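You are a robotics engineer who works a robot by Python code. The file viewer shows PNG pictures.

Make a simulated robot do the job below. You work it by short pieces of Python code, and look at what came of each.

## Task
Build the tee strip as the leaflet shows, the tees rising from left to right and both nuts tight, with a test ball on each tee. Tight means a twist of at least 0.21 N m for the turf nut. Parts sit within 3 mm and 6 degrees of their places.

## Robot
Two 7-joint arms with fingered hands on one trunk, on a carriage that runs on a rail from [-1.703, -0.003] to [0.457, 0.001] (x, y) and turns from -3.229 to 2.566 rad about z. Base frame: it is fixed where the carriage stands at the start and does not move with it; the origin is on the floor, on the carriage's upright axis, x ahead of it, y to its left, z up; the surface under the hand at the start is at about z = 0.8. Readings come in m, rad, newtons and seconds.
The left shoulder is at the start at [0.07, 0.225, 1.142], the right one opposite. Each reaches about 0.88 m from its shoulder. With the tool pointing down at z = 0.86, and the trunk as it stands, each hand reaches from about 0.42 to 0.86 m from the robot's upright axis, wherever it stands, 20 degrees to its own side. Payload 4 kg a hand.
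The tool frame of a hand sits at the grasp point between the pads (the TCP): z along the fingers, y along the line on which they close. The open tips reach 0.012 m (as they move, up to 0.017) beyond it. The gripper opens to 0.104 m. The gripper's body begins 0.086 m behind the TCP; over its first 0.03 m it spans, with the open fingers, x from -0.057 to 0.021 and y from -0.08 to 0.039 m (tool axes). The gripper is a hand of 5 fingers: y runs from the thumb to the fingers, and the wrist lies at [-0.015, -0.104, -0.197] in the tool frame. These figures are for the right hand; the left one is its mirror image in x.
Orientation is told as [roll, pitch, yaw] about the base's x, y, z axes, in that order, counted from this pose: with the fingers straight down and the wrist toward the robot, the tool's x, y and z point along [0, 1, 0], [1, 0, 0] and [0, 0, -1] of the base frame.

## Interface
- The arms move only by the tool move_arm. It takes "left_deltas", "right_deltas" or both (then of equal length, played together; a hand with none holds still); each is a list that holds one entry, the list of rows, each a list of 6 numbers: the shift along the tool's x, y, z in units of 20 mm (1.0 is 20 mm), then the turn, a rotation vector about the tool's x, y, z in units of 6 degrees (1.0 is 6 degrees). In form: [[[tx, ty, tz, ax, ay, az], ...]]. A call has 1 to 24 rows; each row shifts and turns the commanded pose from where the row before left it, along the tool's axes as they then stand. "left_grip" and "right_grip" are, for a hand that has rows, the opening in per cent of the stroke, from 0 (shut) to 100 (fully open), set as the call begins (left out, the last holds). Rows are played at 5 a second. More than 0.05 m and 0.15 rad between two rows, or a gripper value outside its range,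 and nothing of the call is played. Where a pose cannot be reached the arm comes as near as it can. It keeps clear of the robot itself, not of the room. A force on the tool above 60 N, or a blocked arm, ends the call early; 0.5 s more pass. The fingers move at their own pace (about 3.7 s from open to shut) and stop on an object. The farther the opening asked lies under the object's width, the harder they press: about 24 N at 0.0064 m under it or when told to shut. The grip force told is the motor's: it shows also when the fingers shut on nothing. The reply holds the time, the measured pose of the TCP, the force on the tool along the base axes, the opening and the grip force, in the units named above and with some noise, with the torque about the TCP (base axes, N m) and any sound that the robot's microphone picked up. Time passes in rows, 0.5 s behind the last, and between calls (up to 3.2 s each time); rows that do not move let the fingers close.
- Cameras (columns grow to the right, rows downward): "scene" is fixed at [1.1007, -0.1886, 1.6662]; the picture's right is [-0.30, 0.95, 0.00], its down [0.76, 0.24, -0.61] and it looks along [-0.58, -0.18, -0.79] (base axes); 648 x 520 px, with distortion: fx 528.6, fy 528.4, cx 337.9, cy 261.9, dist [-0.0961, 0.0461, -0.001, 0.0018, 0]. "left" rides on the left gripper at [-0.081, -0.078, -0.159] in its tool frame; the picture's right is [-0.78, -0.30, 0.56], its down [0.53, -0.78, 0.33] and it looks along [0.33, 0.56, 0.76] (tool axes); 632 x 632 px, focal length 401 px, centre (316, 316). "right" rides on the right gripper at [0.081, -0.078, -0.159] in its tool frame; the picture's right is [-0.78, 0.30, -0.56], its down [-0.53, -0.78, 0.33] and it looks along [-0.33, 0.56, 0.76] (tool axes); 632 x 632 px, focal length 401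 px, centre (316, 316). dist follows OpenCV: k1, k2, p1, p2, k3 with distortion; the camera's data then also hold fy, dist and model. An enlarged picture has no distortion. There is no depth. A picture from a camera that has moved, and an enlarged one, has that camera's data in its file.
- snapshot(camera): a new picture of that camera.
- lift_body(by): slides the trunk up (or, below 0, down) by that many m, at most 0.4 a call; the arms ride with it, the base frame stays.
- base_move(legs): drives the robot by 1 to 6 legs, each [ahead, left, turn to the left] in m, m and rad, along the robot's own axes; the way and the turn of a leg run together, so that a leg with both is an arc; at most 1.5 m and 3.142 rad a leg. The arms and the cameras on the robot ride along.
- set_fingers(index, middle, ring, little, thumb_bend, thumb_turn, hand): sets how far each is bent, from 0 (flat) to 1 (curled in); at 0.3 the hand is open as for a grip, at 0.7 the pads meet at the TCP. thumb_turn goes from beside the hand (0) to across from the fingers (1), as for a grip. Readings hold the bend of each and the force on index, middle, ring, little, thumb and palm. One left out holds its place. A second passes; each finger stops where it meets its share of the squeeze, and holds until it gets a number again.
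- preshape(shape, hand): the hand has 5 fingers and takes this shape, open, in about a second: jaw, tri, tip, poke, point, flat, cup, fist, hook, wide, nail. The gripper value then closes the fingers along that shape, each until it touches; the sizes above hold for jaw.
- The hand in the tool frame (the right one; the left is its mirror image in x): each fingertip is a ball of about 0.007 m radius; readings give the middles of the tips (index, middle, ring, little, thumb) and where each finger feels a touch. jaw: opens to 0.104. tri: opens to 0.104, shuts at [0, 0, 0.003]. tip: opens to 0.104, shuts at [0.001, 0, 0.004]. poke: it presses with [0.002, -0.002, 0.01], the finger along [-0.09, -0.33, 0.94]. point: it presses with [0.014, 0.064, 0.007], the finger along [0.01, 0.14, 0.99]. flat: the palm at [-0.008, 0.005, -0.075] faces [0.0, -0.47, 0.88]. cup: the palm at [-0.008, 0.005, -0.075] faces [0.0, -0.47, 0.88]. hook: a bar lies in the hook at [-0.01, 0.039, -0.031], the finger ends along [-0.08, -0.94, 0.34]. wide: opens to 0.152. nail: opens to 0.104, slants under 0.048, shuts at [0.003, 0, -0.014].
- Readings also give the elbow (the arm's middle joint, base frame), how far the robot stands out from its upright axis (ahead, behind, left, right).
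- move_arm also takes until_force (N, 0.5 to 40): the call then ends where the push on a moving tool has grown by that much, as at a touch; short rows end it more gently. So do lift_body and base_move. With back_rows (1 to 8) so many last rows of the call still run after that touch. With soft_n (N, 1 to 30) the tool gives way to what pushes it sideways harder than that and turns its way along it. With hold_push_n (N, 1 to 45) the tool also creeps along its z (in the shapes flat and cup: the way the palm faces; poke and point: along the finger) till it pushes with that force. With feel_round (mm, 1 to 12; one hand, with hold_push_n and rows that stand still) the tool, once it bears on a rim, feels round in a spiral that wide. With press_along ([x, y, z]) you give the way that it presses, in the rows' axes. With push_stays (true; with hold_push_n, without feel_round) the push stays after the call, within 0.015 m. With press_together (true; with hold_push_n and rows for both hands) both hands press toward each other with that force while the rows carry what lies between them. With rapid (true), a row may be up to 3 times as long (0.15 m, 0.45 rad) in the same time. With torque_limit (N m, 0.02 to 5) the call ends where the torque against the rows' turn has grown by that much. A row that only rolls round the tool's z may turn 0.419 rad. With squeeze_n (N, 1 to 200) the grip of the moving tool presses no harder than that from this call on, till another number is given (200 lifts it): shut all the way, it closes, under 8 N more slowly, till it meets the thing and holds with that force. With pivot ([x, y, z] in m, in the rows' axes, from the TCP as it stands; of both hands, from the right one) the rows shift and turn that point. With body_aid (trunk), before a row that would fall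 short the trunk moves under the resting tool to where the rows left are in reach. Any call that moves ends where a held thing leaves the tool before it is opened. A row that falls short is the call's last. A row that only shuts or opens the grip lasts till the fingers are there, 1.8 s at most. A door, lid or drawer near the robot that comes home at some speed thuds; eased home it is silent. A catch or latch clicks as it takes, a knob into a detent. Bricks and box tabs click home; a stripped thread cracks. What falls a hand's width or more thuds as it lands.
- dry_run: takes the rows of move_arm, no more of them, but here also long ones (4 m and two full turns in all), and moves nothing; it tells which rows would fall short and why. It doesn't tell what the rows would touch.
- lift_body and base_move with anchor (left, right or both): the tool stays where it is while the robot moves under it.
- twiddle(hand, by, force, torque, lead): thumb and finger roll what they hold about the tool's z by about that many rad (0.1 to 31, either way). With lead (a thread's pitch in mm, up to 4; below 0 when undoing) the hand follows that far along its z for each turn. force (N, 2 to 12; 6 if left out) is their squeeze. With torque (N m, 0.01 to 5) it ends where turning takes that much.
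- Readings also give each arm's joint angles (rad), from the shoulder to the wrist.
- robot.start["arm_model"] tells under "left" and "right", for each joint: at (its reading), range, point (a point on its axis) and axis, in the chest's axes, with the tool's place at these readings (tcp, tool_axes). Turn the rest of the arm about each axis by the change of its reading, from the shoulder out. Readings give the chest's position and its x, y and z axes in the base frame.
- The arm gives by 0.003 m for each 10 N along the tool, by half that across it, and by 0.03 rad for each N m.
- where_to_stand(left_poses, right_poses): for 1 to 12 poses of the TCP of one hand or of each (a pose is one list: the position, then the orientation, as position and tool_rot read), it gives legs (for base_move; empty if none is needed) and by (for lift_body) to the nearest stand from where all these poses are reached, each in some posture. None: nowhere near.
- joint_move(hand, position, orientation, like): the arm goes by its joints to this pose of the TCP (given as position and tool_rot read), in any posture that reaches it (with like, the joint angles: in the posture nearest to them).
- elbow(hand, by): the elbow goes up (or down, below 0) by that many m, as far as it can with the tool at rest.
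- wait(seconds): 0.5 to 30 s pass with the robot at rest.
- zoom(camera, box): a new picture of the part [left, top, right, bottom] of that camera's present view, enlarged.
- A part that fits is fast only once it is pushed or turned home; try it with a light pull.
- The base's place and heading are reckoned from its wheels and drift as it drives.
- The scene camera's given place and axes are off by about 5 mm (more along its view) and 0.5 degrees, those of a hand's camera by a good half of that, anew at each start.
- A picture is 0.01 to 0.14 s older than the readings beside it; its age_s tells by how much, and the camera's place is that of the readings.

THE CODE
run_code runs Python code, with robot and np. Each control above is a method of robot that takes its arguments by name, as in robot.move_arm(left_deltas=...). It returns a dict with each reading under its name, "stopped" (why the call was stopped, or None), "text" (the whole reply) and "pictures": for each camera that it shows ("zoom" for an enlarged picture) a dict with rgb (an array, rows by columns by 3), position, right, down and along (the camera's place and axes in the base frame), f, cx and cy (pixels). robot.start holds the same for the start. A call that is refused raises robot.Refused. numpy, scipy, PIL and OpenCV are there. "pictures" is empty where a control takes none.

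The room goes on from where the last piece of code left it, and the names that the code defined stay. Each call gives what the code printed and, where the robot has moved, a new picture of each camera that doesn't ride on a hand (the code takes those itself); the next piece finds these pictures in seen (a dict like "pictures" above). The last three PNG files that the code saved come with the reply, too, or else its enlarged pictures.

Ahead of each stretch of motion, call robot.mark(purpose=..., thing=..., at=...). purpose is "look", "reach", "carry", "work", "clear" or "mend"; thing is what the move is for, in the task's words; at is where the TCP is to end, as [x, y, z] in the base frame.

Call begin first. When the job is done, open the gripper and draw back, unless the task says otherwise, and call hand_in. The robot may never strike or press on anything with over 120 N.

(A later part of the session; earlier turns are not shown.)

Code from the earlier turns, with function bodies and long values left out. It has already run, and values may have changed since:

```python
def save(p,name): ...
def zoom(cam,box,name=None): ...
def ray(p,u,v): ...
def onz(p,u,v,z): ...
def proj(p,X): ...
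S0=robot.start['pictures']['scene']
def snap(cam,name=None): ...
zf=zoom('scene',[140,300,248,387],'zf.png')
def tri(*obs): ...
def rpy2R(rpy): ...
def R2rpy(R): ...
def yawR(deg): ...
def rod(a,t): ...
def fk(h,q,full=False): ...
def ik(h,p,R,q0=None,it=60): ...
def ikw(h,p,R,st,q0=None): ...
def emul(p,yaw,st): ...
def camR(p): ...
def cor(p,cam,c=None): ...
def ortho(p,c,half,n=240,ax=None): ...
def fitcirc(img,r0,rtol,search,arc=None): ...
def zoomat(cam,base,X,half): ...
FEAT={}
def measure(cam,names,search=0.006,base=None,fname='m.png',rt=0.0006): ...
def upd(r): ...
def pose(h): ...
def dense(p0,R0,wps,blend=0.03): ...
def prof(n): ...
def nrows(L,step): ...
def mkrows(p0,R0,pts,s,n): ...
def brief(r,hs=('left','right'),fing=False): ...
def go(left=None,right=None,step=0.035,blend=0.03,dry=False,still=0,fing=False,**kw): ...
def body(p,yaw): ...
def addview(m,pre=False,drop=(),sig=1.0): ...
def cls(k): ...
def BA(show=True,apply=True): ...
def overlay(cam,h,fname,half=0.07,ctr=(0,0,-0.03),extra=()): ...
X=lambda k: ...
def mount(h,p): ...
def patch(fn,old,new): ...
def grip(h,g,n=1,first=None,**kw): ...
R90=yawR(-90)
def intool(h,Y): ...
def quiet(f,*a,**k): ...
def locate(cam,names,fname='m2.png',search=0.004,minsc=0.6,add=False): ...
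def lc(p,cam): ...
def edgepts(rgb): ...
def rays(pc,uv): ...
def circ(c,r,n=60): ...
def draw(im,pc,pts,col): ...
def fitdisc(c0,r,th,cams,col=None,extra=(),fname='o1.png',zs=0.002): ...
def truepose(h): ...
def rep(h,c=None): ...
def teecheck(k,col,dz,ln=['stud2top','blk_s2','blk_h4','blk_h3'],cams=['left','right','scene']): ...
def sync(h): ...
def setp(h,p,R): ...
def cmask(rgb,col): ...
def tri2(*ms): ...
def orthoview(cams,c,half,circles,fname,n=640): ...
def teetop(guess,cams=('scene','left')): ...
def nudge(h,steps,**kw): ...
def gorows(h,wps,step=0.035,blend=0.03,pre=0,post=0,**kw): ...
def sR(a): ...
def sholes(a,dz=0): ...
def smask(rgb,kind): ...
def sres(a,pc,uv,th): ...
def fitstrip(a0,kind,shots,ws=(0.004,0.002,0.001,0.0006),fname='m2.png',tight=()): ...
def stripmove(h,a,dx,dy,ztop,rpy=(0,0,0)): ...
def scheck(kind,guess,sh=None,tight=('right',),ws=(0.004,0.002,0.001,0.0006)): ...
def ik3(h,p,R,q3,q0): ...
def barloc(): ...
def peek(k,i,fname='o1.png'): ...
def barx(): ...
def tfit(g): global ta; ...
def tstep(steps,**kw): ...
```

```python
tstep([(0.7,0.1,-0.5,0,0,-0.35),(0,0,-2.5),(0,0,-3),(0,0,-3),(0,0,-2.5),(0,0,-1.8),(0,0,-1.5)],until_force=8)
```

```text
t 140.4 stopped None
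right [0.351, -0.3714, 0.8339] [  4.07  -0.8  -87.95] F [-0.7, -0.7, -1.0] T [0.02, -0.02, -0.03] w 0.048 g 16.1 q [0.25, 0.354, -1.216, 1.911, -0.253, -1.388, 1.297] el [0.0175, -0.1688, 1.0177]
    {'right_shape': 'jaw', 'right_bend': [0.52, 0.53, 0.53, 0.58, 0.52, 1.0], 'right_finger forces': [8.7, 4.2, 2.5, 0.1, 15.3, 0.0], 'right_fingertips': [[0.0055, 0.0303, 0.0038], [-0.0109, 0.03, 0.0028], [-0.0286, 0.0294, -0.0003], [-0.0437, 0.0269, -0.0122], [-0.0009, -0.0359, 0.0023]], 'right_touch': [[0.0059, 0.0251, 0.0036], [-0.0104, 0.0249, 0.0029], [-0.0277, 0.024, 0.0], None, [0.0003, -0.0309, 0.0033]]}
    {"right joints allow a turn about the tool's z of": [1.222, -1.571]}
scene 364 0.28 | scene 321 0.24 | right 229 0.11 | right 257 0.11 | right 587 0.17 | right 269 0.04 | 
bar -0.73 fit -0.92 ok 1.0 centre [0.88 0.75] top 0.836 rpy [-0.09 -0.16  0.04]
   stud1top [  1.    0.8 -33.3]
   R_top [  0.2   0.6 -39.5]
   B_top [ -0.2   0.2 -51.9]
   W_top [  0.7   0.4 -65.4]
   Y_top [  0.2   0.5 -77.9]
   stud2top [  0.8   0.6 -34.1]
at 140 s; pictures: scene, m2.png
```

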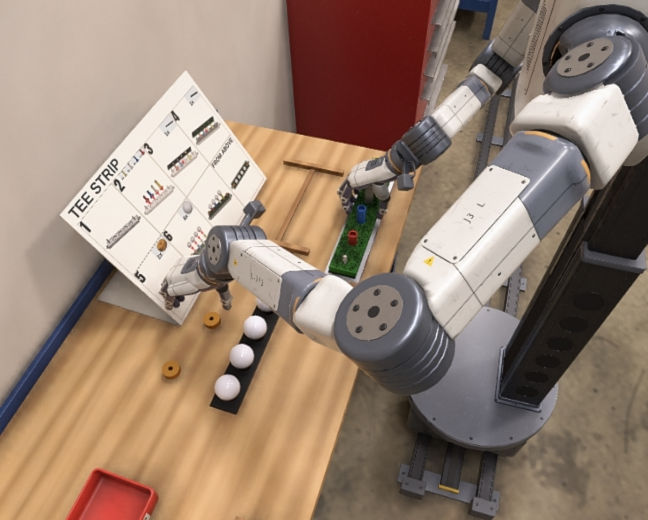

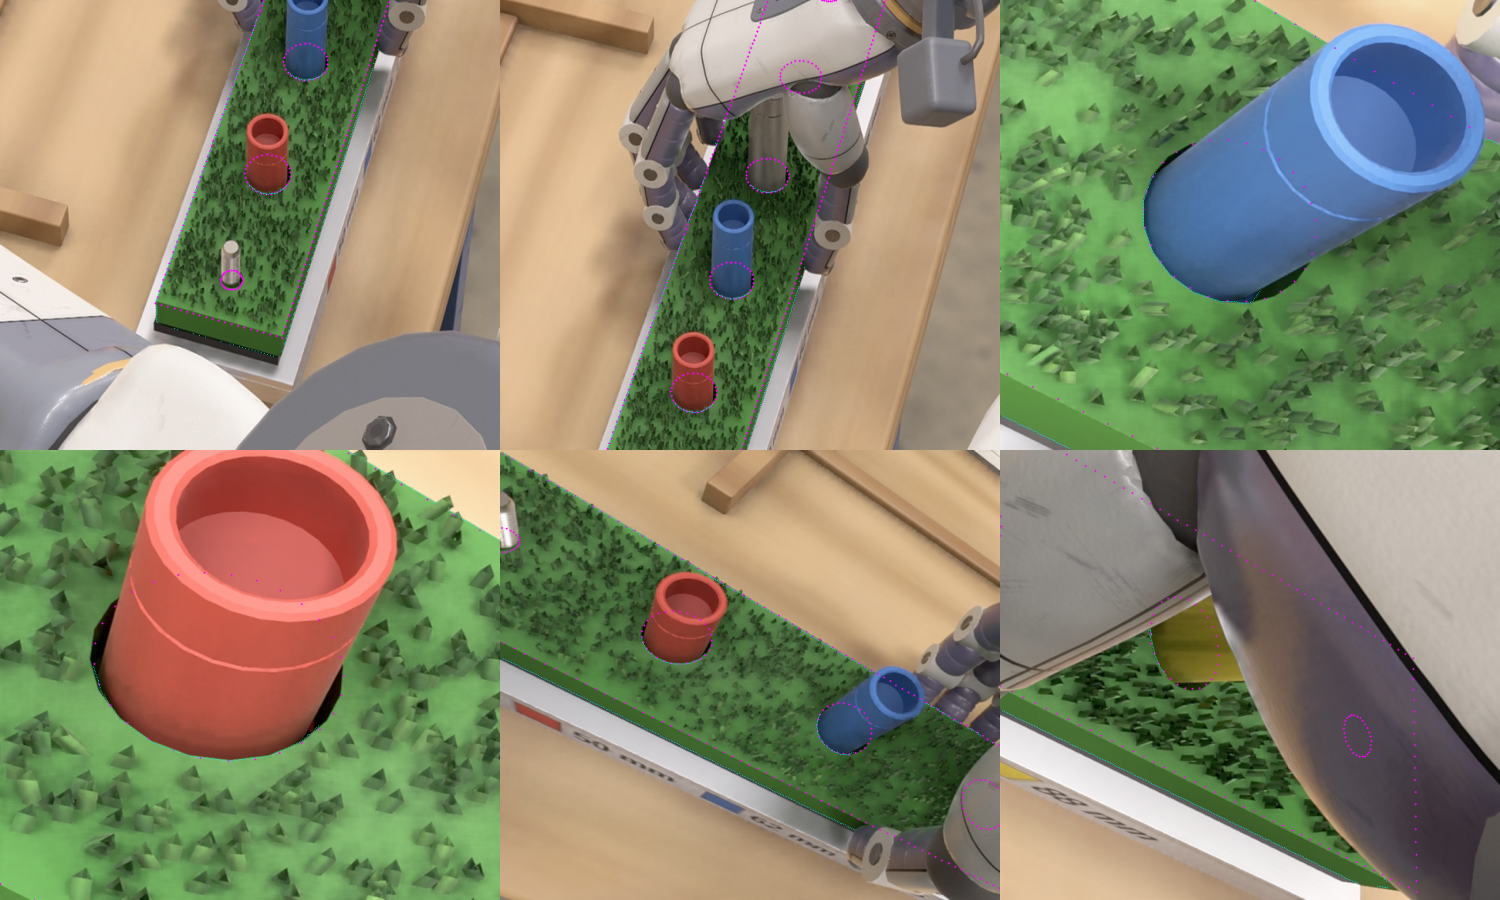

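```python
p,R=pose('right')
robot.mark(purpose='clear',thing='turf strip',at=[-0.01,-0.38,0.94])
r=grip('right',70,1)
r=gorows('right',[([p[0],p[1],0.935],R),([-0.01,-0.38,0.94],yawR(-55))],blend=0.025,step=0.033)
R9=snap('right','r.png')
locate('left',['nut1','nut2','ball1','ball2','ball3'],fname='m1.png',add=True);sync('left')
save(zoomat('left',snap('left'),X('nut1')-[0,0,.008],0.025),'o1.png');save(zoomat('scene',S0,[0.36,-0.37,0.85],0.13),'o2.png');save(R9,'r.png')
```

```text
t 141.7 stopped None
right [0.3509, -0.3715, 0.8335] [  4.07  -0.8  -87.83] F [0.2, 0.0, 0.5] T [0.04, -0.01, 0.02] w 0.0734 g 0.1 q [0.25, 0.354, -1.216, 1.909, -0.251, -1.386, 1.295] el [0.0175, -0.1688, 1.0177]
    {'right_shape': 'jaw', 'right_bend': [0.42, 0.42, 0.42, 0.43, 0.42, 0.99], 'right_finger forces': [0.1, 0.0, 0.0, 0.1, 0.0, 0.0], 'right_fingertips': [[0.0063, 0.0439, 0.004], [-0.0115, 0.0432, 0.0042], [-0.0284, 0.0438, -0.0001], [-0.0415, 0.0456, -0.0132], [-0.0002, -0.0446, 0.0035]]}
    {'left_mean force': [0.07, 0.15, -0.02], 'right_mean force': [0.01, -0.07, -0.52], "right joints allow a turn about the tool's z of": [1.222, -1.571]}
t 145.5 stopped None
right [-0.0069, -0.378, 0.9416] [ -0.17   0.06 -55.35] F [0.6, -0.5, 0.4] T [0.03, -0.03, -0.02] w 0.0734 g 0.1 q [0.204, 1.62, -0.951, 2.136, 0.932, -0.293, 0.295] el [-0.2292, -0.0974, 1.3373]
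    {'right_shape': 'jaw', 'right_bend': [0.42, 0.42, 0.42, 0.43, 0.42, 0.99], 'right_finger forces': [0.0, 0.0, 0.0, 0.0, 0.0, 0.1], 'right_fingertips': [[0.0063, 0.0439, 0.004], [-0.0115, 0.0432, 0.0042], [-0.0284, 0.0438, -0.0001], [-0.0422, 0.0438, -0.0124], [-0.0002, -0.0446, 0.0035]]}
    {"right joints allow a turn about the tool's z of": [0.0, 0.0]}
left loc [-0.   0.7 -0.4 -0.8 -0.3 -0.2] {'nut1': 0.02, 'ball1': 0.01, 'ball2': 0.03}
true [ 0.6822 -0.5765  0.8829] [  0.03  -0.02 -90.3 ]
at 146 s; pictures: scene, o1.png, o2.png, r.png
```

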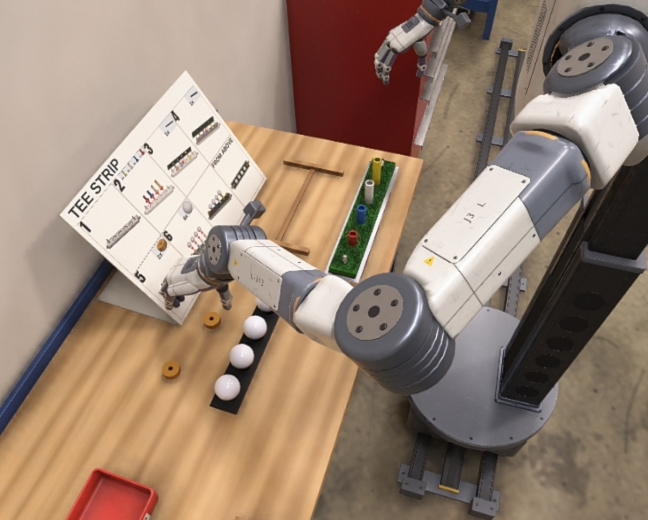

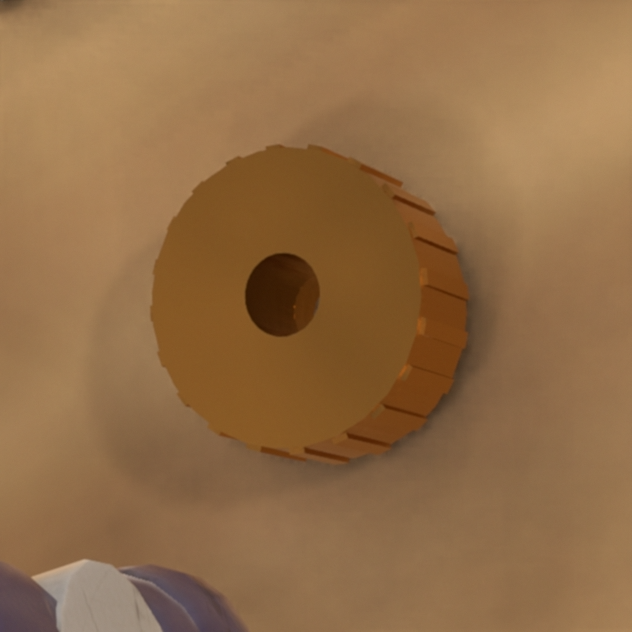

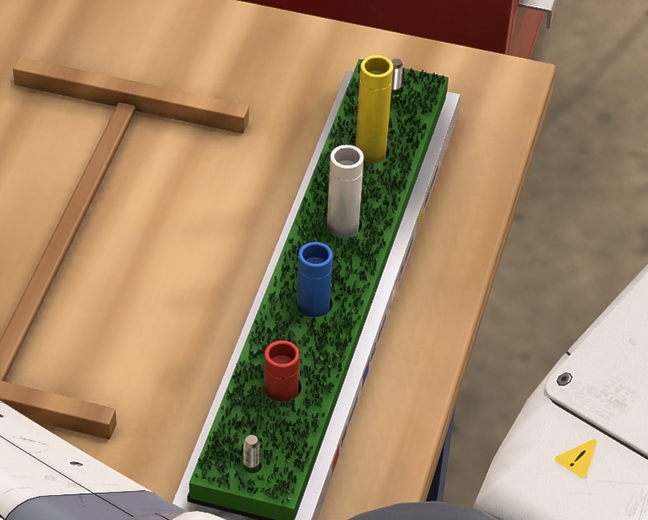

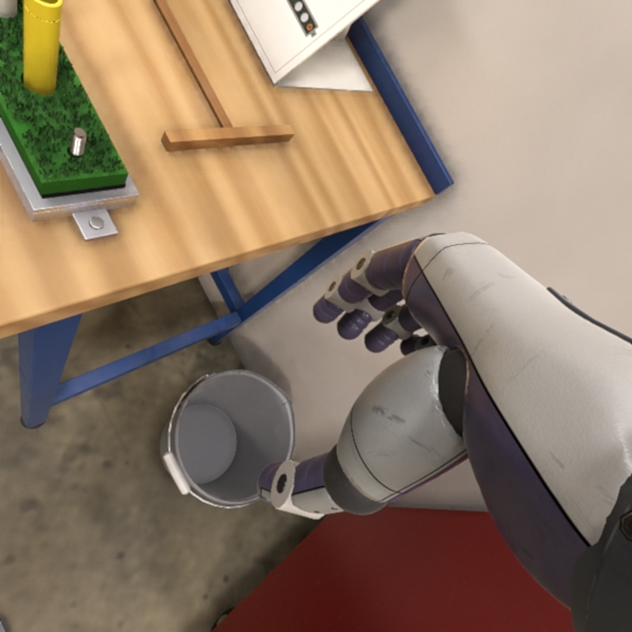

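```python
n1=X('nut1');print(n1,X('nut2'),onz(cor(zf,'scene'),251,151,0.80),onz(cor(zf,'scene'),0,80,0.80))
robot.mark(purpose='reach',thing='turf nut',at=[float(n1[0]),float(n1[1]),0.816])
r=upd(robot.preshape(shape='tip',hand='left'));brief(r,['left'],True)
L9=snap('left','l.png');overlay('scene','left','o1.png',0.06,(0,0,-0.02));
orthoview(['scene'],X('nut2'),0.032,[(X('nut2'),0.0155,(255,0,255))],'o2.png')
```

```text
[ 0.6845 -0.5753  0.818 ] [ 0.8014 -0.6008  0.818 ] [ 0.7073 -0.6332  0.8   ] [ 0.7077 -0.7258  0.8   ]
t 146.4 stopped None
left [0.6817, -0.5752, 0.8831] [ -0.06   0.   -90.36] F [0.2, -1.0, -0.5] T [-0.02, 0.01, -0.01] w 0.0978 g 0.1 q [0.897, 0.991, -1.395, 1.552, 0.665, -0.684, 0.902] el [0.8394, -0.2155, 1.2104]
    {'left_shape': 'tip', 'left_bend': [0.3, 0.91, 0.93, 0.93, 0.34, 0.98], 'left_finger forces': [0.0, 0.1, 0.0, 0.1, 0.1, 0.0], 'left_fingertips': [[-0.0011, 0.0574, 0.0031], [0.0088, -0.0026, -0.0442], [0.0249, -0.0062, -0.0522], [0.0375, -0.009, -0.0572], [0.0001, -0.0586, 0.0018]]}
px/mm 10.0
at 149 s; pictures: scene, l.png, o1.png, o2.png
```

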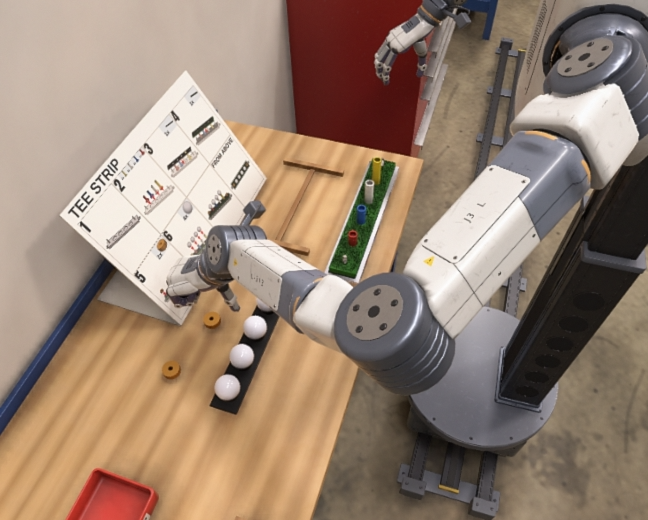

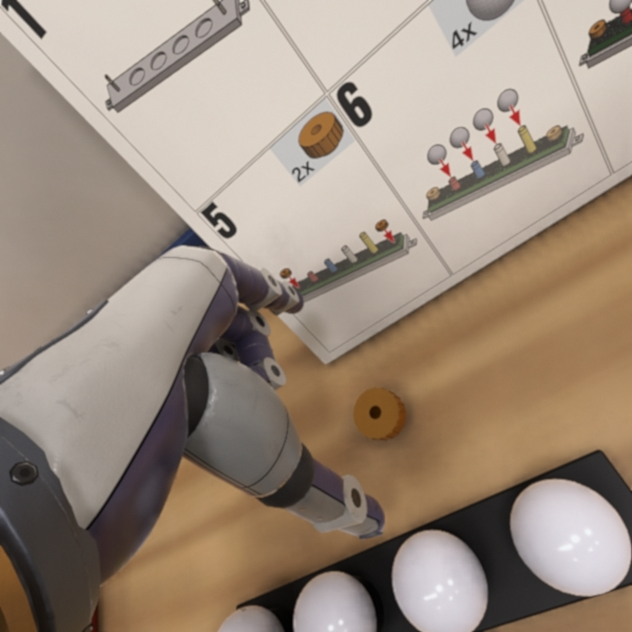

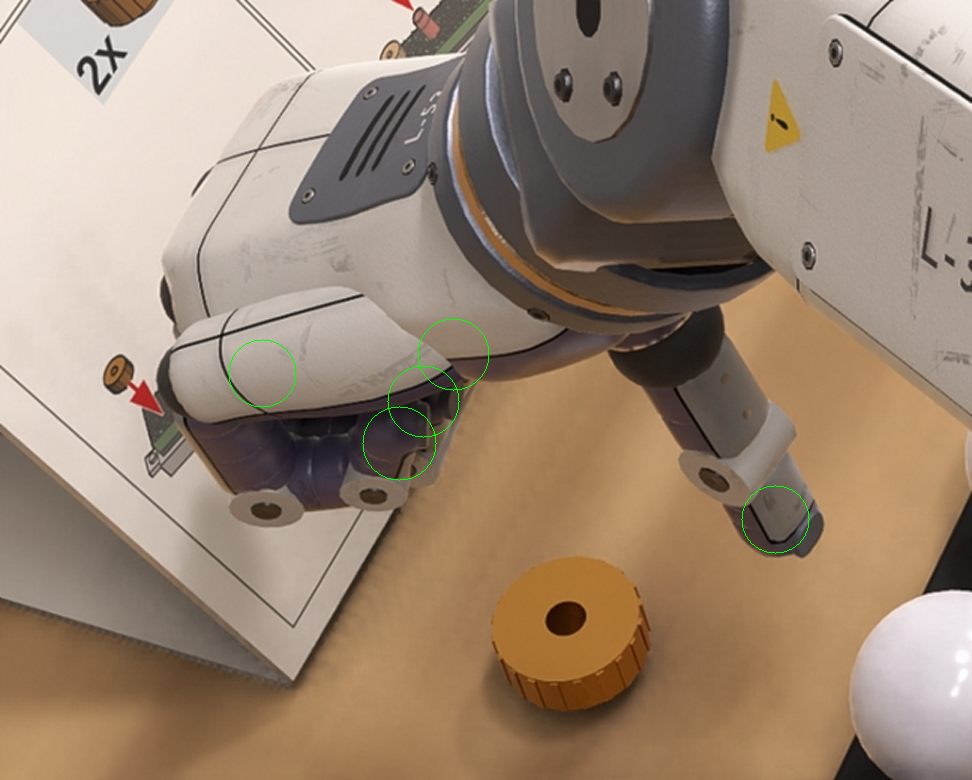

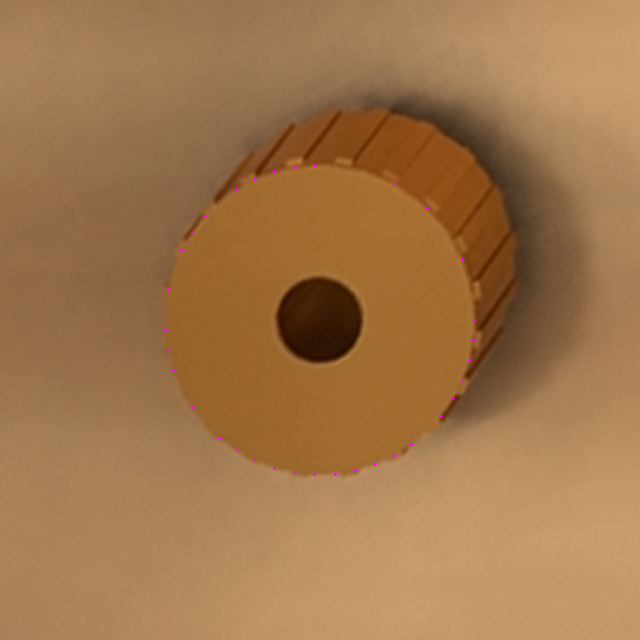

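```python
locate('left',['nut1','ball1','ball2'],fname='m1.png');p,R=sync('left')
NO=np.array([-0.0005,-0.001,0]);tg=n1-R90@NO;tg[2]=0.8158
r=gorows('left',[([tg[0],tg[1],0.85],R90),(tg,R90)],step=0.010,left_grip=44)
locate('left',['nut1','ball1','ball2'],fname='m1.png');p,R=sync('left');print(intool('left',n1))
overlay('left','left','o1.png',0.04,(0,0,0));overlay('scene','left','o2.png',0.05,(0,0,-0.01));
```

```text
left loc [-0.1  0.8 -0.4 -0.8 -0.3 -0.2] {'nut1': 0.03, 'ball1': 0.01, 'ball2': 0.03}
true [ 0.6821 -0.5765  0.8829] [  0.04  -0.02 -90.3 ]
t 155.9 stopped None
left [0.6847, -0.5757, 0.8172] [  0.     0.06 -89.9 ] F [0.3, 0.3, -0.7] T [-0.02, -0.01, -0.05] w 0.0449 g 0.1 q [0.796, 0.89, -1.386, 1.37, 0.576, -0.565, 0.932] el [0.8198, -0.2226, 1.1735]
    {'left_shape': 'tip', 'left_bend': [0.52, 0.93, 0.95, 0.96, 0.53, 1.0], 'left_finger forces': [0.1, 0.0, 0.1, 0.0, 0.1, 0.1], 'left_fingertips': [[0.0, 0.0299, 0.0028], [0.0095, -0.0041, -0.047], [0.0251, -0.0069, -0.0548], [0.0378, -0.0089, -0.0619], [0.0002, -0.0302, 0.0038]]}
    {"left joints allow a turn about the tool's z of": [0.175, -2.269]}
left loc [ 0.2 -0.4  0.1  0.3  0.1 -0. ] {'nut1': 0.01}
true [ 0.6849 -0.5766  0.8164] [ -0.11  -0.04 -89.9 ]
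[-0.0004 -0.0014 -0.0017]
at 156 s; pictures: scene, m1.png, o1.png, o2.png
```

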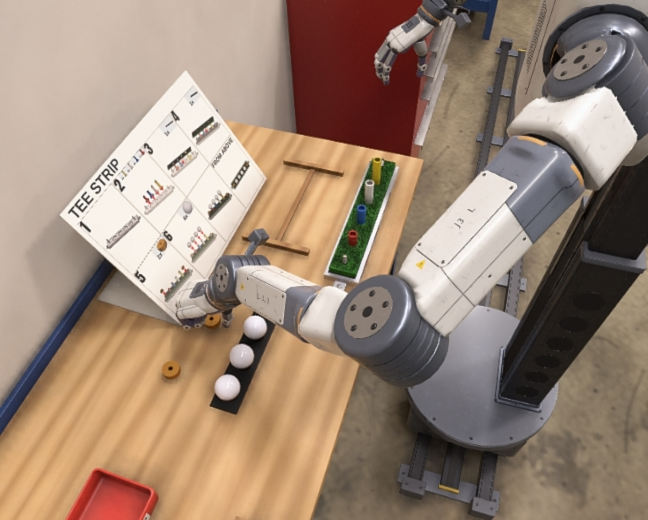

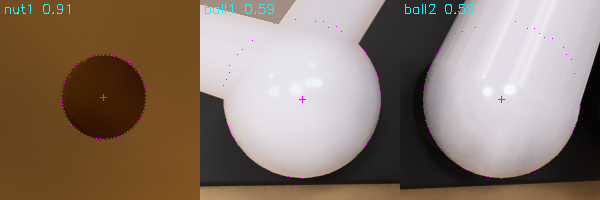

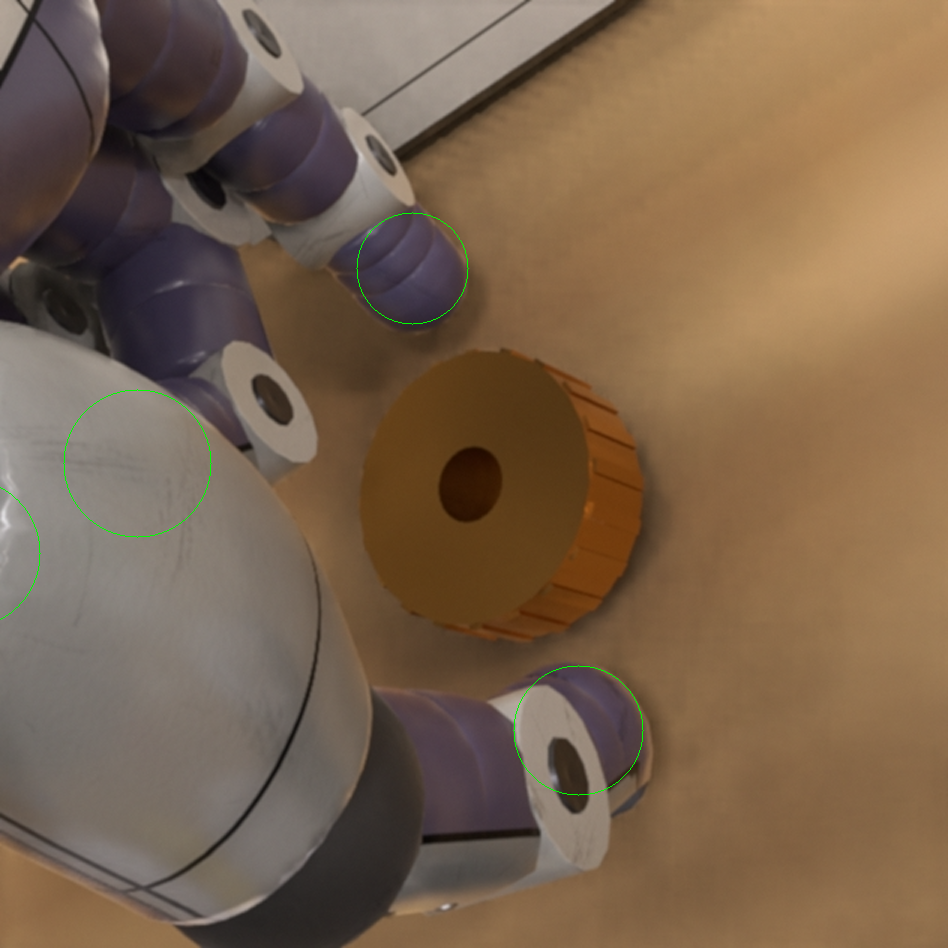

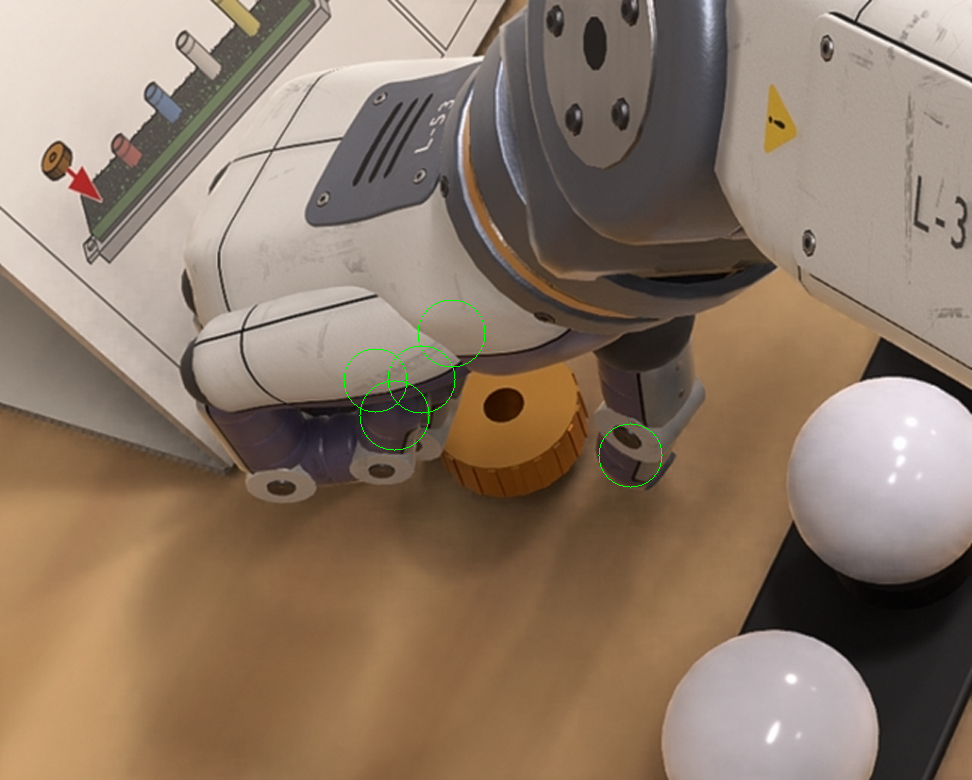

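```python
r=grip('left',0,2,squeeze_n=10)
def nutinhand(zt=-0.0017):
    p,R=truepose('left');FEAT['nutx']=[p+R@[0,-0.001,zt],0.00417,'c']
    m=quiet(measure,'left',['nutx'],search=0.005,fname='m3.png',rt=0.0002)['nutx']
    Y=onz(dict(lc(m['pose'],'left'),f=1,cx=0,cy=0),*m['xy'],p[2]-zt);print('nut in tool',R.T@(Y-p),round(m['sc'],2),round(m['r']*1e3,2));return Y,R.T@(Y-p)
Y,NT=nutinhand()
if 0.02<r['left_width']<0.034:
    setp('left',p,R);s=X('stud1top');tg=s+[0,0,0.018+0.0035]-R@NT
    robot.mark(purpose='carry',thing='turf nut',at=[float(tg[0]),float(tg[1]),0.868])
    r=gorows('left',[([p[0],p[1],0.895],R),([tg[0],tg[1],0.897],R),(tg,R)],step=0.026,blend=0.02,post=2)
    L9=snap('left','l.png')
    locate('left',['R_top','B_top','W_top'],fname='m1.png');rep('left');Y,NT=nutinhand();print((Y-s)*1e3)
    save(zoomat('left',L9,s+[0,0,0.008],0.028),'o1.png');save(zoomat('scene',S0,s+[0,0,0.008],0.03),'o2.png');save(L9,'l.png')
```

```text
t 157.9 stopped None
left [0.6853, -0.5751, 0.8158] [  0.     0.06 -89.9 ] F [0.0, 0.1, 0.0] T [-0.01, 0.0, 0.02] w 0.0256 g 9.8 q [0.794, 0.89, -1.386, 1.37, 0.576, -0.564, 0.934] el [0.8199, -0.222, 1.1774]
    {'left_shape': 'tip', 'left_bend': [0.6, 0.98, 1.0, 1.0, 0.59, 1.0], 'left_finger forces': [8.8, 0.0, 0.1, 0.0, 8.9, 0.0], 'left_fingertips': [[-0.0003, 0.0194, 0.003], [0.0092, -0.0028, -0.0554], [0.0254, -0.0066, -0.062], [0.0358, -0.0079, -0.0683], [-0.0002, -0.0201, 0.0018]], 'left_touch': [[0.0004, 0.0153, 0.0036], None, None, None, [-0.0001, -0.0158, 0.0024]]}
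    {'left_mean force': [0.07, 0.01, 0.05], 'right_mean force': [0.01, -0.15, -0.05], "left joints allow a turn about the tool's z of": [0.175, -2.269]}
nut in tool [ 0.0001 -0.0009 -0.0017] 0.91 4.28
t 161.8 stopped None
left [0.4928, -0.3697, 0.8753] [  0.     0.06 -89.9 ] F [-0.4, 0.8, -1.0] T [0.01, -0.03, -0.02] w 0.0249 g 10.0 q [0.56, 0.869, -1.464, 2.203, 0.0, -1.312, 1.482] el [0.812, -0.1841, 1.1366]
    {'left_shape': 'tip', 'left_bend': [0.6, 1.0, 1.0, 1.0, 0.6, 1.0], 'left_finger forces': [9.0, 0.0, 0.1, 0.1, 8.8, 0.1], 'left_fingertips': [[-0.0003, 0.0194, 0.003], [0.0075, -0.0034, -0.06], [0.0247, -0.0042, -0.0662], [0.0368, -0.0057, -0.0703], [-0.0002, -0.0201, 0.0018]], 'left_touch': [[0.0005, 0.015, 0.0037], None, None, None, [0.0004, -0.0159, 0.0027]]}
    {'left_mean force': [0.01, -0.26, -0.91], 'right_mean force': [0.22, 0.32, 0.02], "left joints allow a turn about the tool's z of": [1.222, -0.873]}
left loc [ 1.5 -0.1  0.3  0.3  0.8  0.2] {'R_top': 0.04, 'B_top': 0.03}
true [ 0.4947 -0.3712  0.8729] [ -0.24  -0.03 -89.88] 
nut in tool [ 0.     -0.0011 -0.0017] 0.9 4.3
[-0.5058 -0.1359 18.9211]
at 162 s; pictures: scene, o1.png, o2.png, l.png
```

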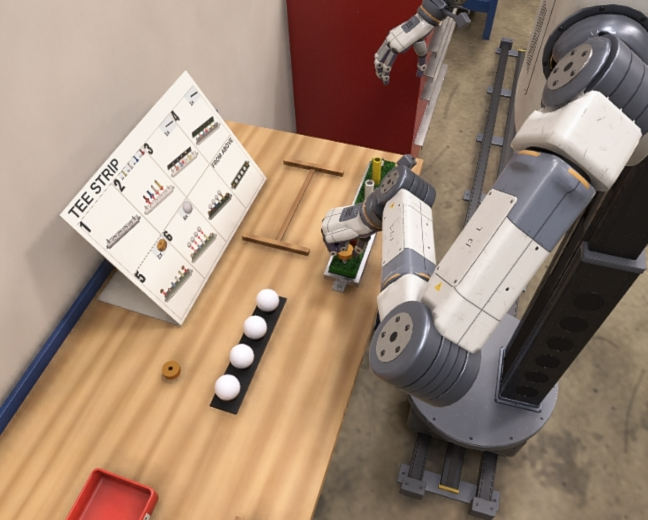

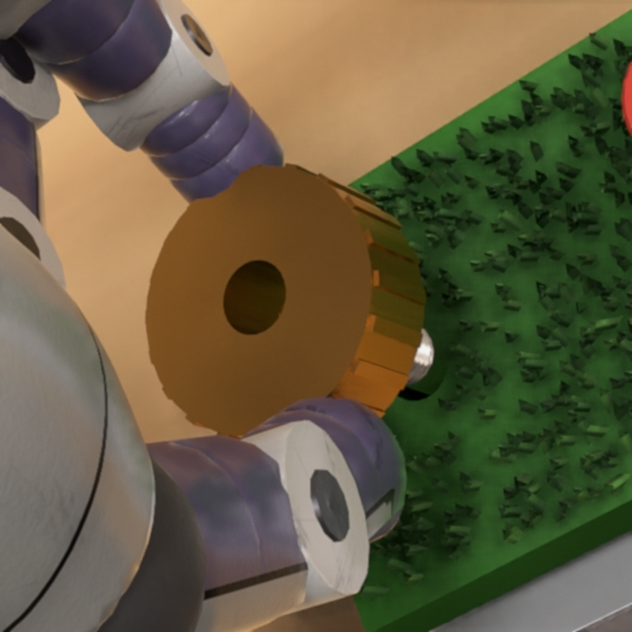

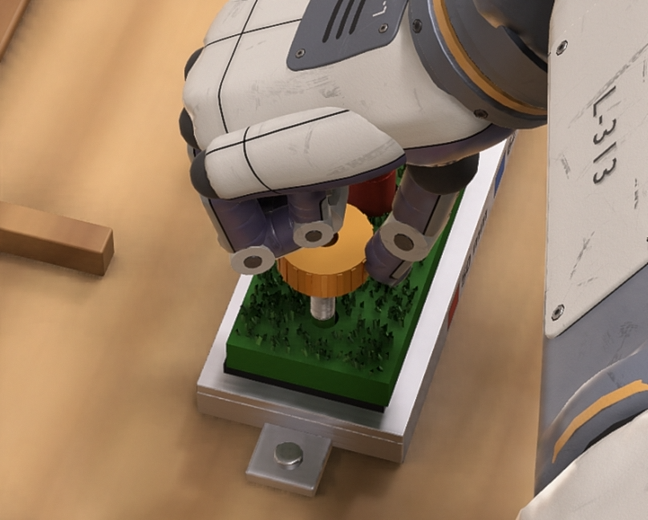

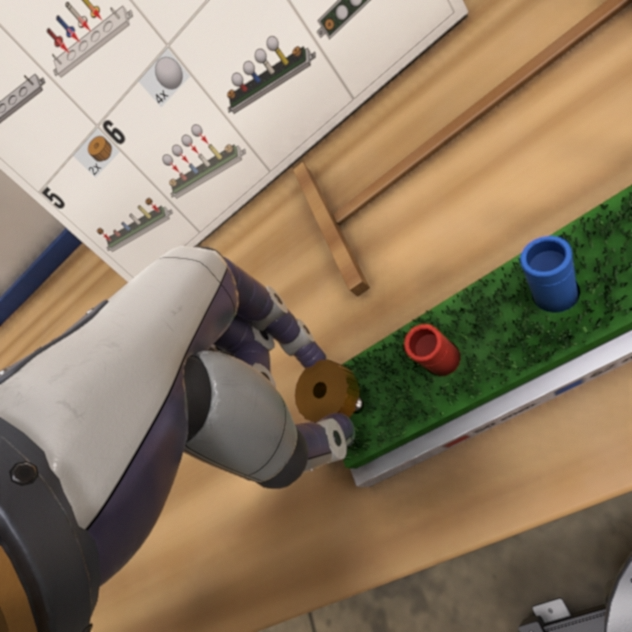

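```python
cc=np.array([s[0],s[1],Y[2]])
orthoview(['left','scene'],cc,0.024,[(cc,0.0155,(255,0,255)),(cc,0.0042,(255,0,255))],'o1.png')
```

```text
px/mm 13.333333333333332
at 162 s; pictures: o1.png
```

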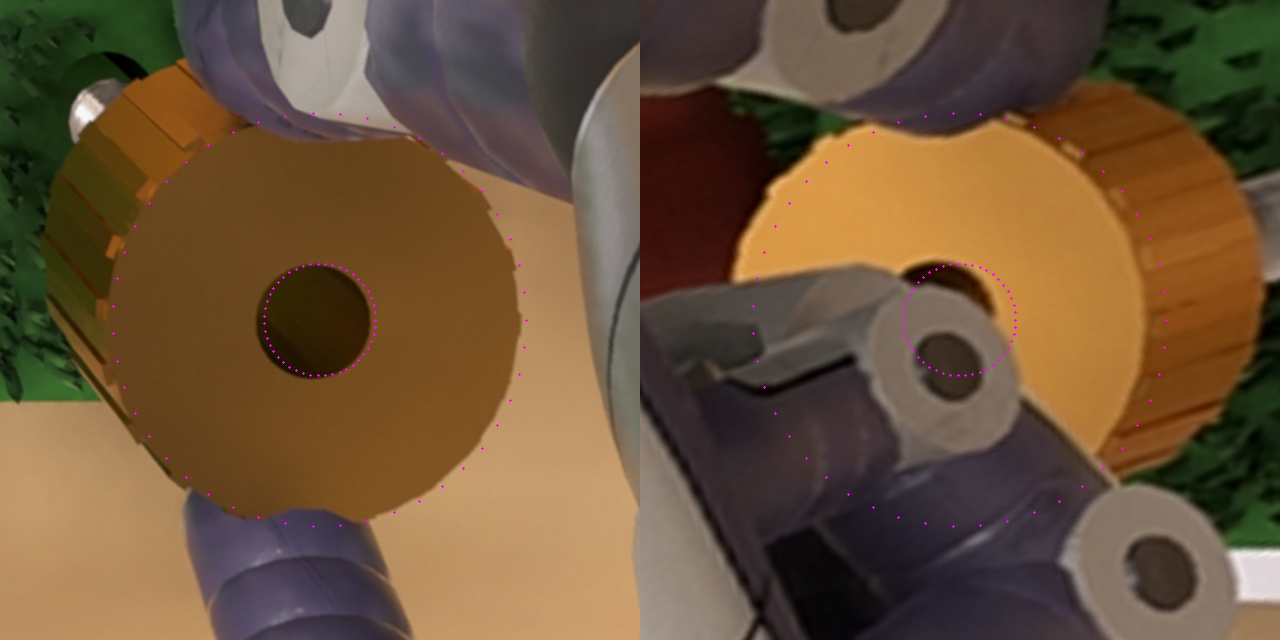

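```python
def nutcheck(s,ln,cams=('left','scene')):
    locate('left',ln,fname='m1.png');rep('left');Y,NT=nutinhand();print('top rel stud',(Y-s)*1e3)
    cc=np.array([s[0],s[1],Y[2]]);orthoview(list(cams),cc,0.024,[(cc,0.0155,(255,0,255)),(cc,0.0042,(255,0,255))],'o1.png');return Y
r=nudge('left',[(0.7,-0.2,-0.2),(0,0,-0.8)]+[(0,0,-1.2)]*8,until_force=3)
Y=nutcheck(s,['R_top','B_top'])
```

```text
t 164.2 stopped None
left [0.4965, -0.3701, 0.8647] [  0.     0.06 -89.9 ] F [0.5, 0.2, -1.0] T [-0.01, -0.01, -0.03] w 0.0245 g 10.1 q [0.548, 0.867, -1.466, 2.178, -0.016, -1.292, 1.487] el [0.8133, -0.1798, 1.1321]
    {'left_shape': 'tip', 'left_bend': [0.6, 1.0, 1.0, 1.0, 0.6, 1.0], 'left_finger forces': [9.0, 0.0, 0.1, 0.0, 9.0, 0.0], 'left_fingertips': [[-0.0003, 0.0194, 0.003], [0.0075, -0.0034, -0.06], [0.0247, -0.0042, -0.0662], [0.0368, -0.0057, -0.0703], [-0.0011, -0.0216, 0.0021]], 'left_touch': [[0.0005, 0.0156, 0.0042], None, None, None, [-0.0009, -0.0156, 0.0029]]}
    {"left joints allow a turn about the tool's z of": [1.396, -0.873]}
left loc [0.6 0.2 0.9 0.1 0.2 0.3] {'R_top': 0.04, 'B_top': 0.04}
true [ 0.4962 -0.371   0.8643] [ -0.1   -0.01 -89.81] 
nut in tool [-0.0004 -0.0012 -0.0017] 0.89 4.31
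top rel stud [ 0.5645  0.1871 10.2992]
px/mm 13.333333333333332
at 164 s; pictures: scene, m1.png, m3.png, o1.png
```

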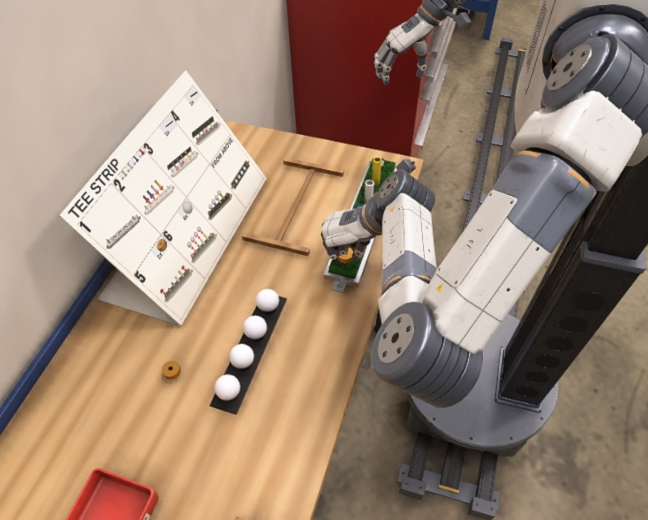

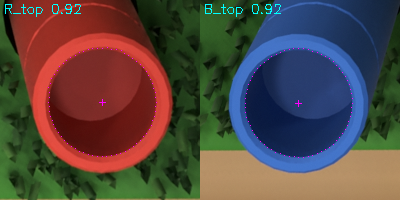

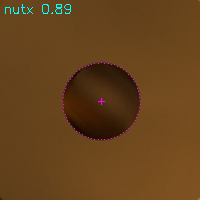

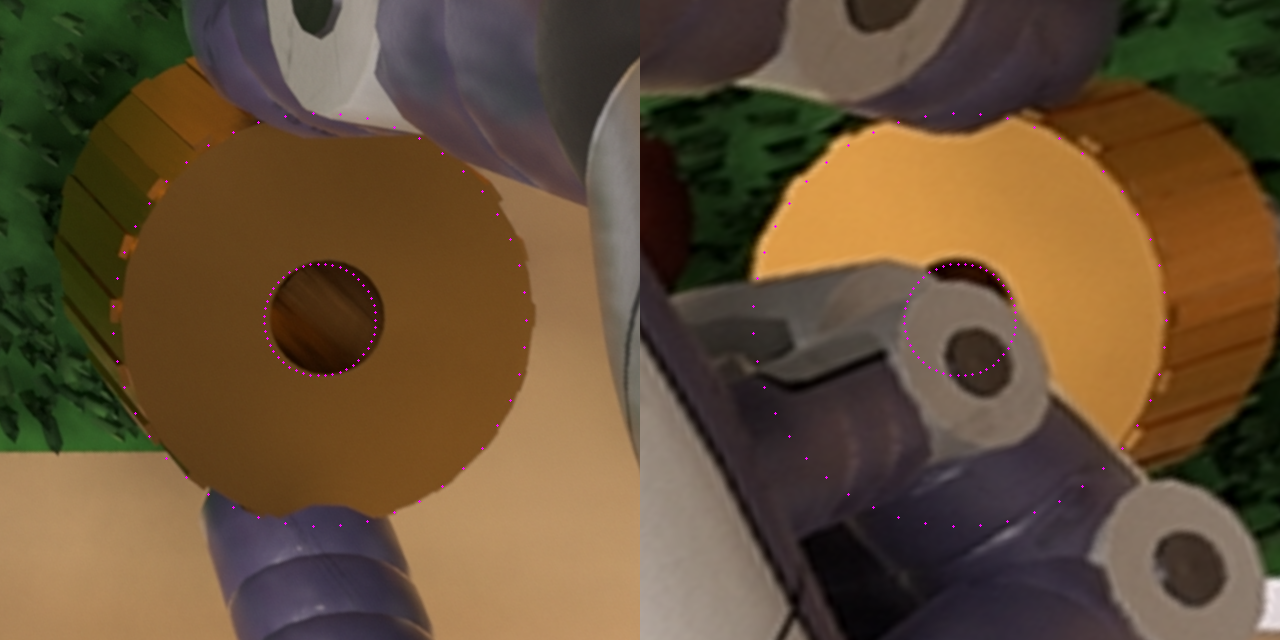

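```python
r=nudge('left',[(-0.3,-0.2,-1.0)]+[(0,0,-1.2)]*9,until_force=3)
print(r['text'][-400:])
Y=nutcheck(s,['R_top','B_top'])
```

```text
t 166.4 stopped stopped in row 9 (left hand): the force on the tool changed by as much as was asked; the commanded pose now lies on the row's line, as far along as the tool got
left [0.4961, -0.3689, 0.8587] [  0.     0.06 -89.9 ] F [0.4, -1.2, 0.6] T [-0.04, -0.03, 0.05] w 0.0238 g 9.8 q [0.536, 0.859, -1.468, 2.157, -0.03, -1.278, 1.491] el [0.8101, -0.1782, 1.1294]
    {'left_shape': 'tip', 'left_bend': [0.6, 1.0, 1.0, 1.0, 0.61, 1.0], 'left_finger forces': [9.6, 0.1, 0.1, 0.0, 8.5, 0.0], 'left_fingertips': [[-0.0003, 0.0194, 0.003], [0.0075, -0.0034, -0.06], [0.0247, -0.0042, -0.0662], [0.0368, -0.0057, -0.0703], [0.0005, -0.0213, 0.0028]], 'left_touch': [[0.0003, 0.0152, 0.0038], None, None, None, [-0.0001, -0.0156, 0.0031]]}
    {"left joints allow a turn about the tool's z of": [1.396, -1.047], 'stopped in row 9 (left hand)': "the force on the tool changed by as much as was asked; the commanded pose now lies on the row's line, as far along as the tool got"}
down, up): [-0.829, 0.111]
robot x, y, heading: [0.3333, 0.0005, -1.542]
stands out: [0.444, 0.228, 0.536, 2.261]
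chest position: [0.3355, 0.0006, 1.3333]
chest axes: [[0.0296, -0.9996, -0.0001], [0.9996, 0.0296, 0.0], [0.0, -0.0001, 1.0]]
stopped in row 9 (left hand): the force on the tool changed by as much as was asked; the commanded pose now lies on the row's line, as far along as the tool got
left loc [ 0.9  1.1  0.2 -0.6  0.5  0.3] {'R_top': 0.02, 'B_top': 0.02}
true [ 0.4956 -0.3713  0.857 ] [ -0.16   0.05 -89.87] 
nut in tool [ 0.0001 -0.0007 -0.0017] 0.77 4.36
top rel stud [ 0.4054 -0.4841  3.0362]
px/mm 13.333333333333332
at 166 s; pictures: scene, m1.png, m3.png, o1.png
```

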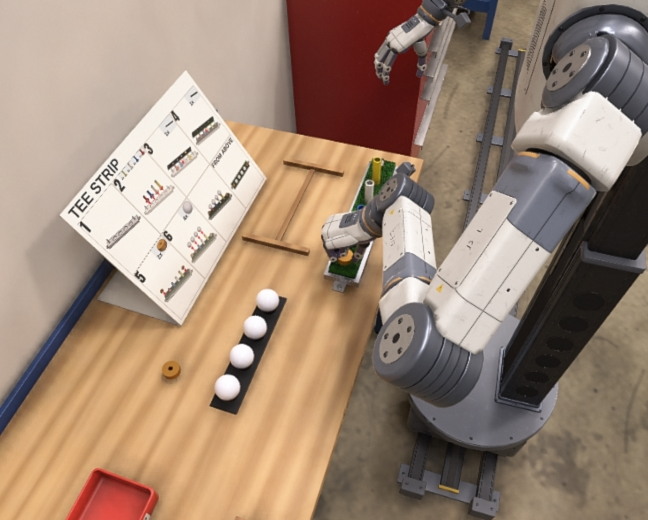

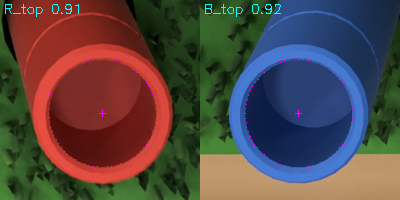

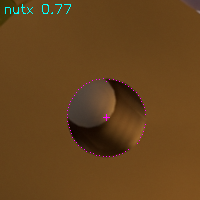

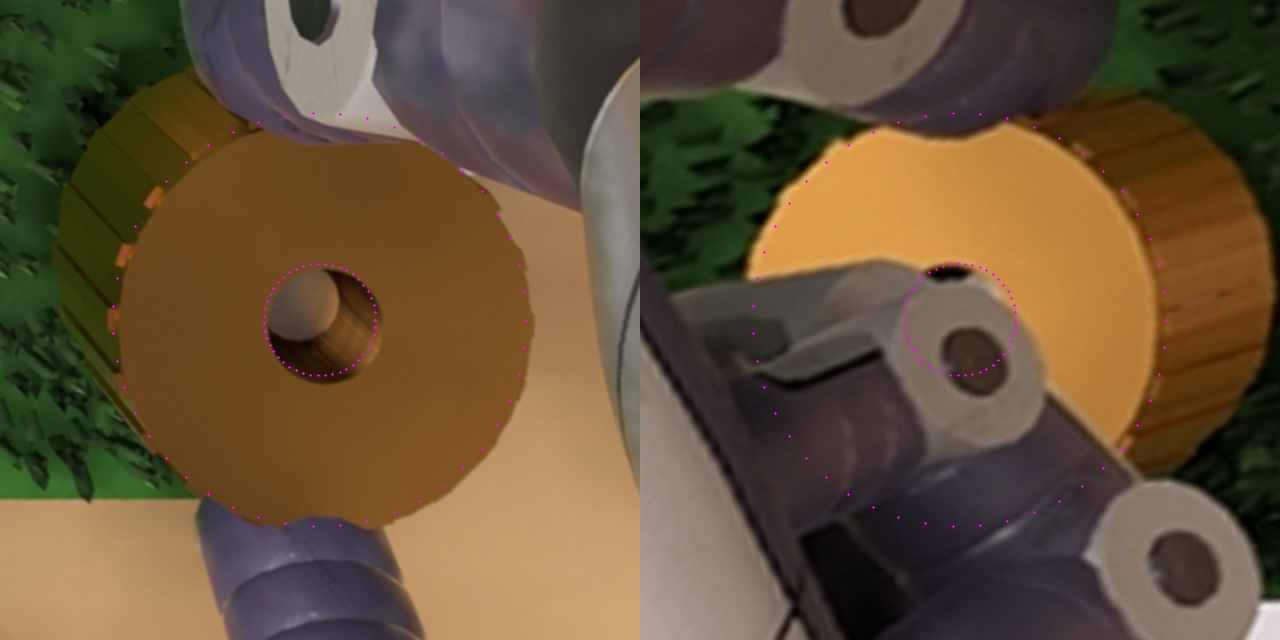

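```python
def nuth(s,cam='left'):
    # height of the nut's top over the stud's top, from the parallax between bore and stud
    b=snap(cam);FEAT['sx']=[s.copy(),0.00305,'c'];FEAT['nutx']=[s+[0,0,0.001],0.0155,'c']
    m=quiet(measure,cam,['nutx','sx'],search=0.004,fname='m3.png',rt=0.0002);c=cor(b,cam)['position']-s
    d=(m['nutx']['Y']-m['sx']['Y'])[:2];h=0.001-(d@c[:2])/(c[:2]@c[:2])*c[2];print('nut top over stud top mm',round(h*1e3,2),[round(v['sc'],2) for v in m.values()]);return h
nuth(s)
p,R=pose('left')
robot.mark(purpose='work',thing='turf nut',at=[float(p[0]),float(p[1]),0.852])
r=upd(robot.twiddle(hand='left',by=9.0,force=6,torque=0.28,lead=1.25));print(r['text'])
nuth(s);Y=nutcheck(s,['R_top','B_top'])
```

```text
nut top over stud top mm 4.15 [np.float64(0.71), np.float64(0.51)]
time: 198.6
left_position: [0.4955, -0.3686, 0.8555]
left_tool_rot: [0.0, 0.001, -1.569]
left_ft_force: [0.6, -0.1, -0.3]
left_ft_torque: [0.05, 0.0, 0.01]
left_width: 0.032
left_grip_force: 0.1
left_shape: tip
left_bend: [0.56, 0.95, 0.98, 0.99, 0.57, 1.0]
left_finger forces: [0.0, 0.1, 0.0, 0.0, 0.0, 0.0]
left_fingertips: [[0.0001, 0.0238, 0.0043], [0.0078, -0.0032, -0.0509], [0.0239, -0.0047, -0.0607], [0.0356, -0.0072, -0.0656], [-0.001, -0.0259, 0.003]]
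left_joint angles: [0.532, 0.859, -1.468, 2.155, -0.033, -1.276, 1.492]
left_elbow: [0.8086, -0.1802, 1.1311]
right_position: [-0.0065, -0.378, 0.9417]
right_tool_rot: [-0.003, 0.003, -0.966]
right_ft_force: [-0.4, 0.5, 0.0]
right_ft_torque: [0.0, 0.0, 0.03]
right_width: 0.0734
right_grip_force: 0.1
right_shape: jaw
right_bend: [0.42, 0.42, 0.42, 0.43, 0.42, 0.99]
right_finger forces: [0.1, 0.0, 0.0, 0.0, 0.0, 0.0]
right_fingertips: [[0.0063, 0.0439, 0.004], [-0.0115, 0.0432, 0.0042], [-0.0284, 0.0438, -0.0001], [-0.0422, 0.0438, -0.0124], [-0.0002, -0.0446, 0.0035]]
right_joint angles: [0.204, 1.62, -0.951, 2.138, 0.932, -0.297, 0.297]
right_elbow: [-0.2281, -0.0974, 1.3356]
trunk travel left (down, up): [-0.829, 0.111]
robot x, y, heading: [0.3333, 0.0005, -1.542]
stands out: [0.444, 0.228, 0.536, 2.261]
chest position: [0.3355, 0.0007, 1.3333]
chest axes: [[0.0296, -0.9996, 0.0], [0.9996, 0.0296, 0.0], [0.0, 0.0, 1.0]]
fingers rolled: 8.988
strokes: 16
nut top over stud top mm 1.53 [np.float64(0.75), np.float64(0.85)]
left loc [ 0.1 -0.1  0.3  0.1  0.  -0. ] {'R_top': 0.02, 'B_top': 0.01}
true [ 0.4956 -0.3703  0.8554] [ -0.13  -0.06 -89.86] 
nut in tool [-0.0003 -0.0002 -0.0017] 0.88 4.26
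top rel stud [ 0.0109 -0.1197  1.4491]
px/mm 13.333333333333332
at 199 s; pictures: scene, m1.png, m3.png, o1.png
```

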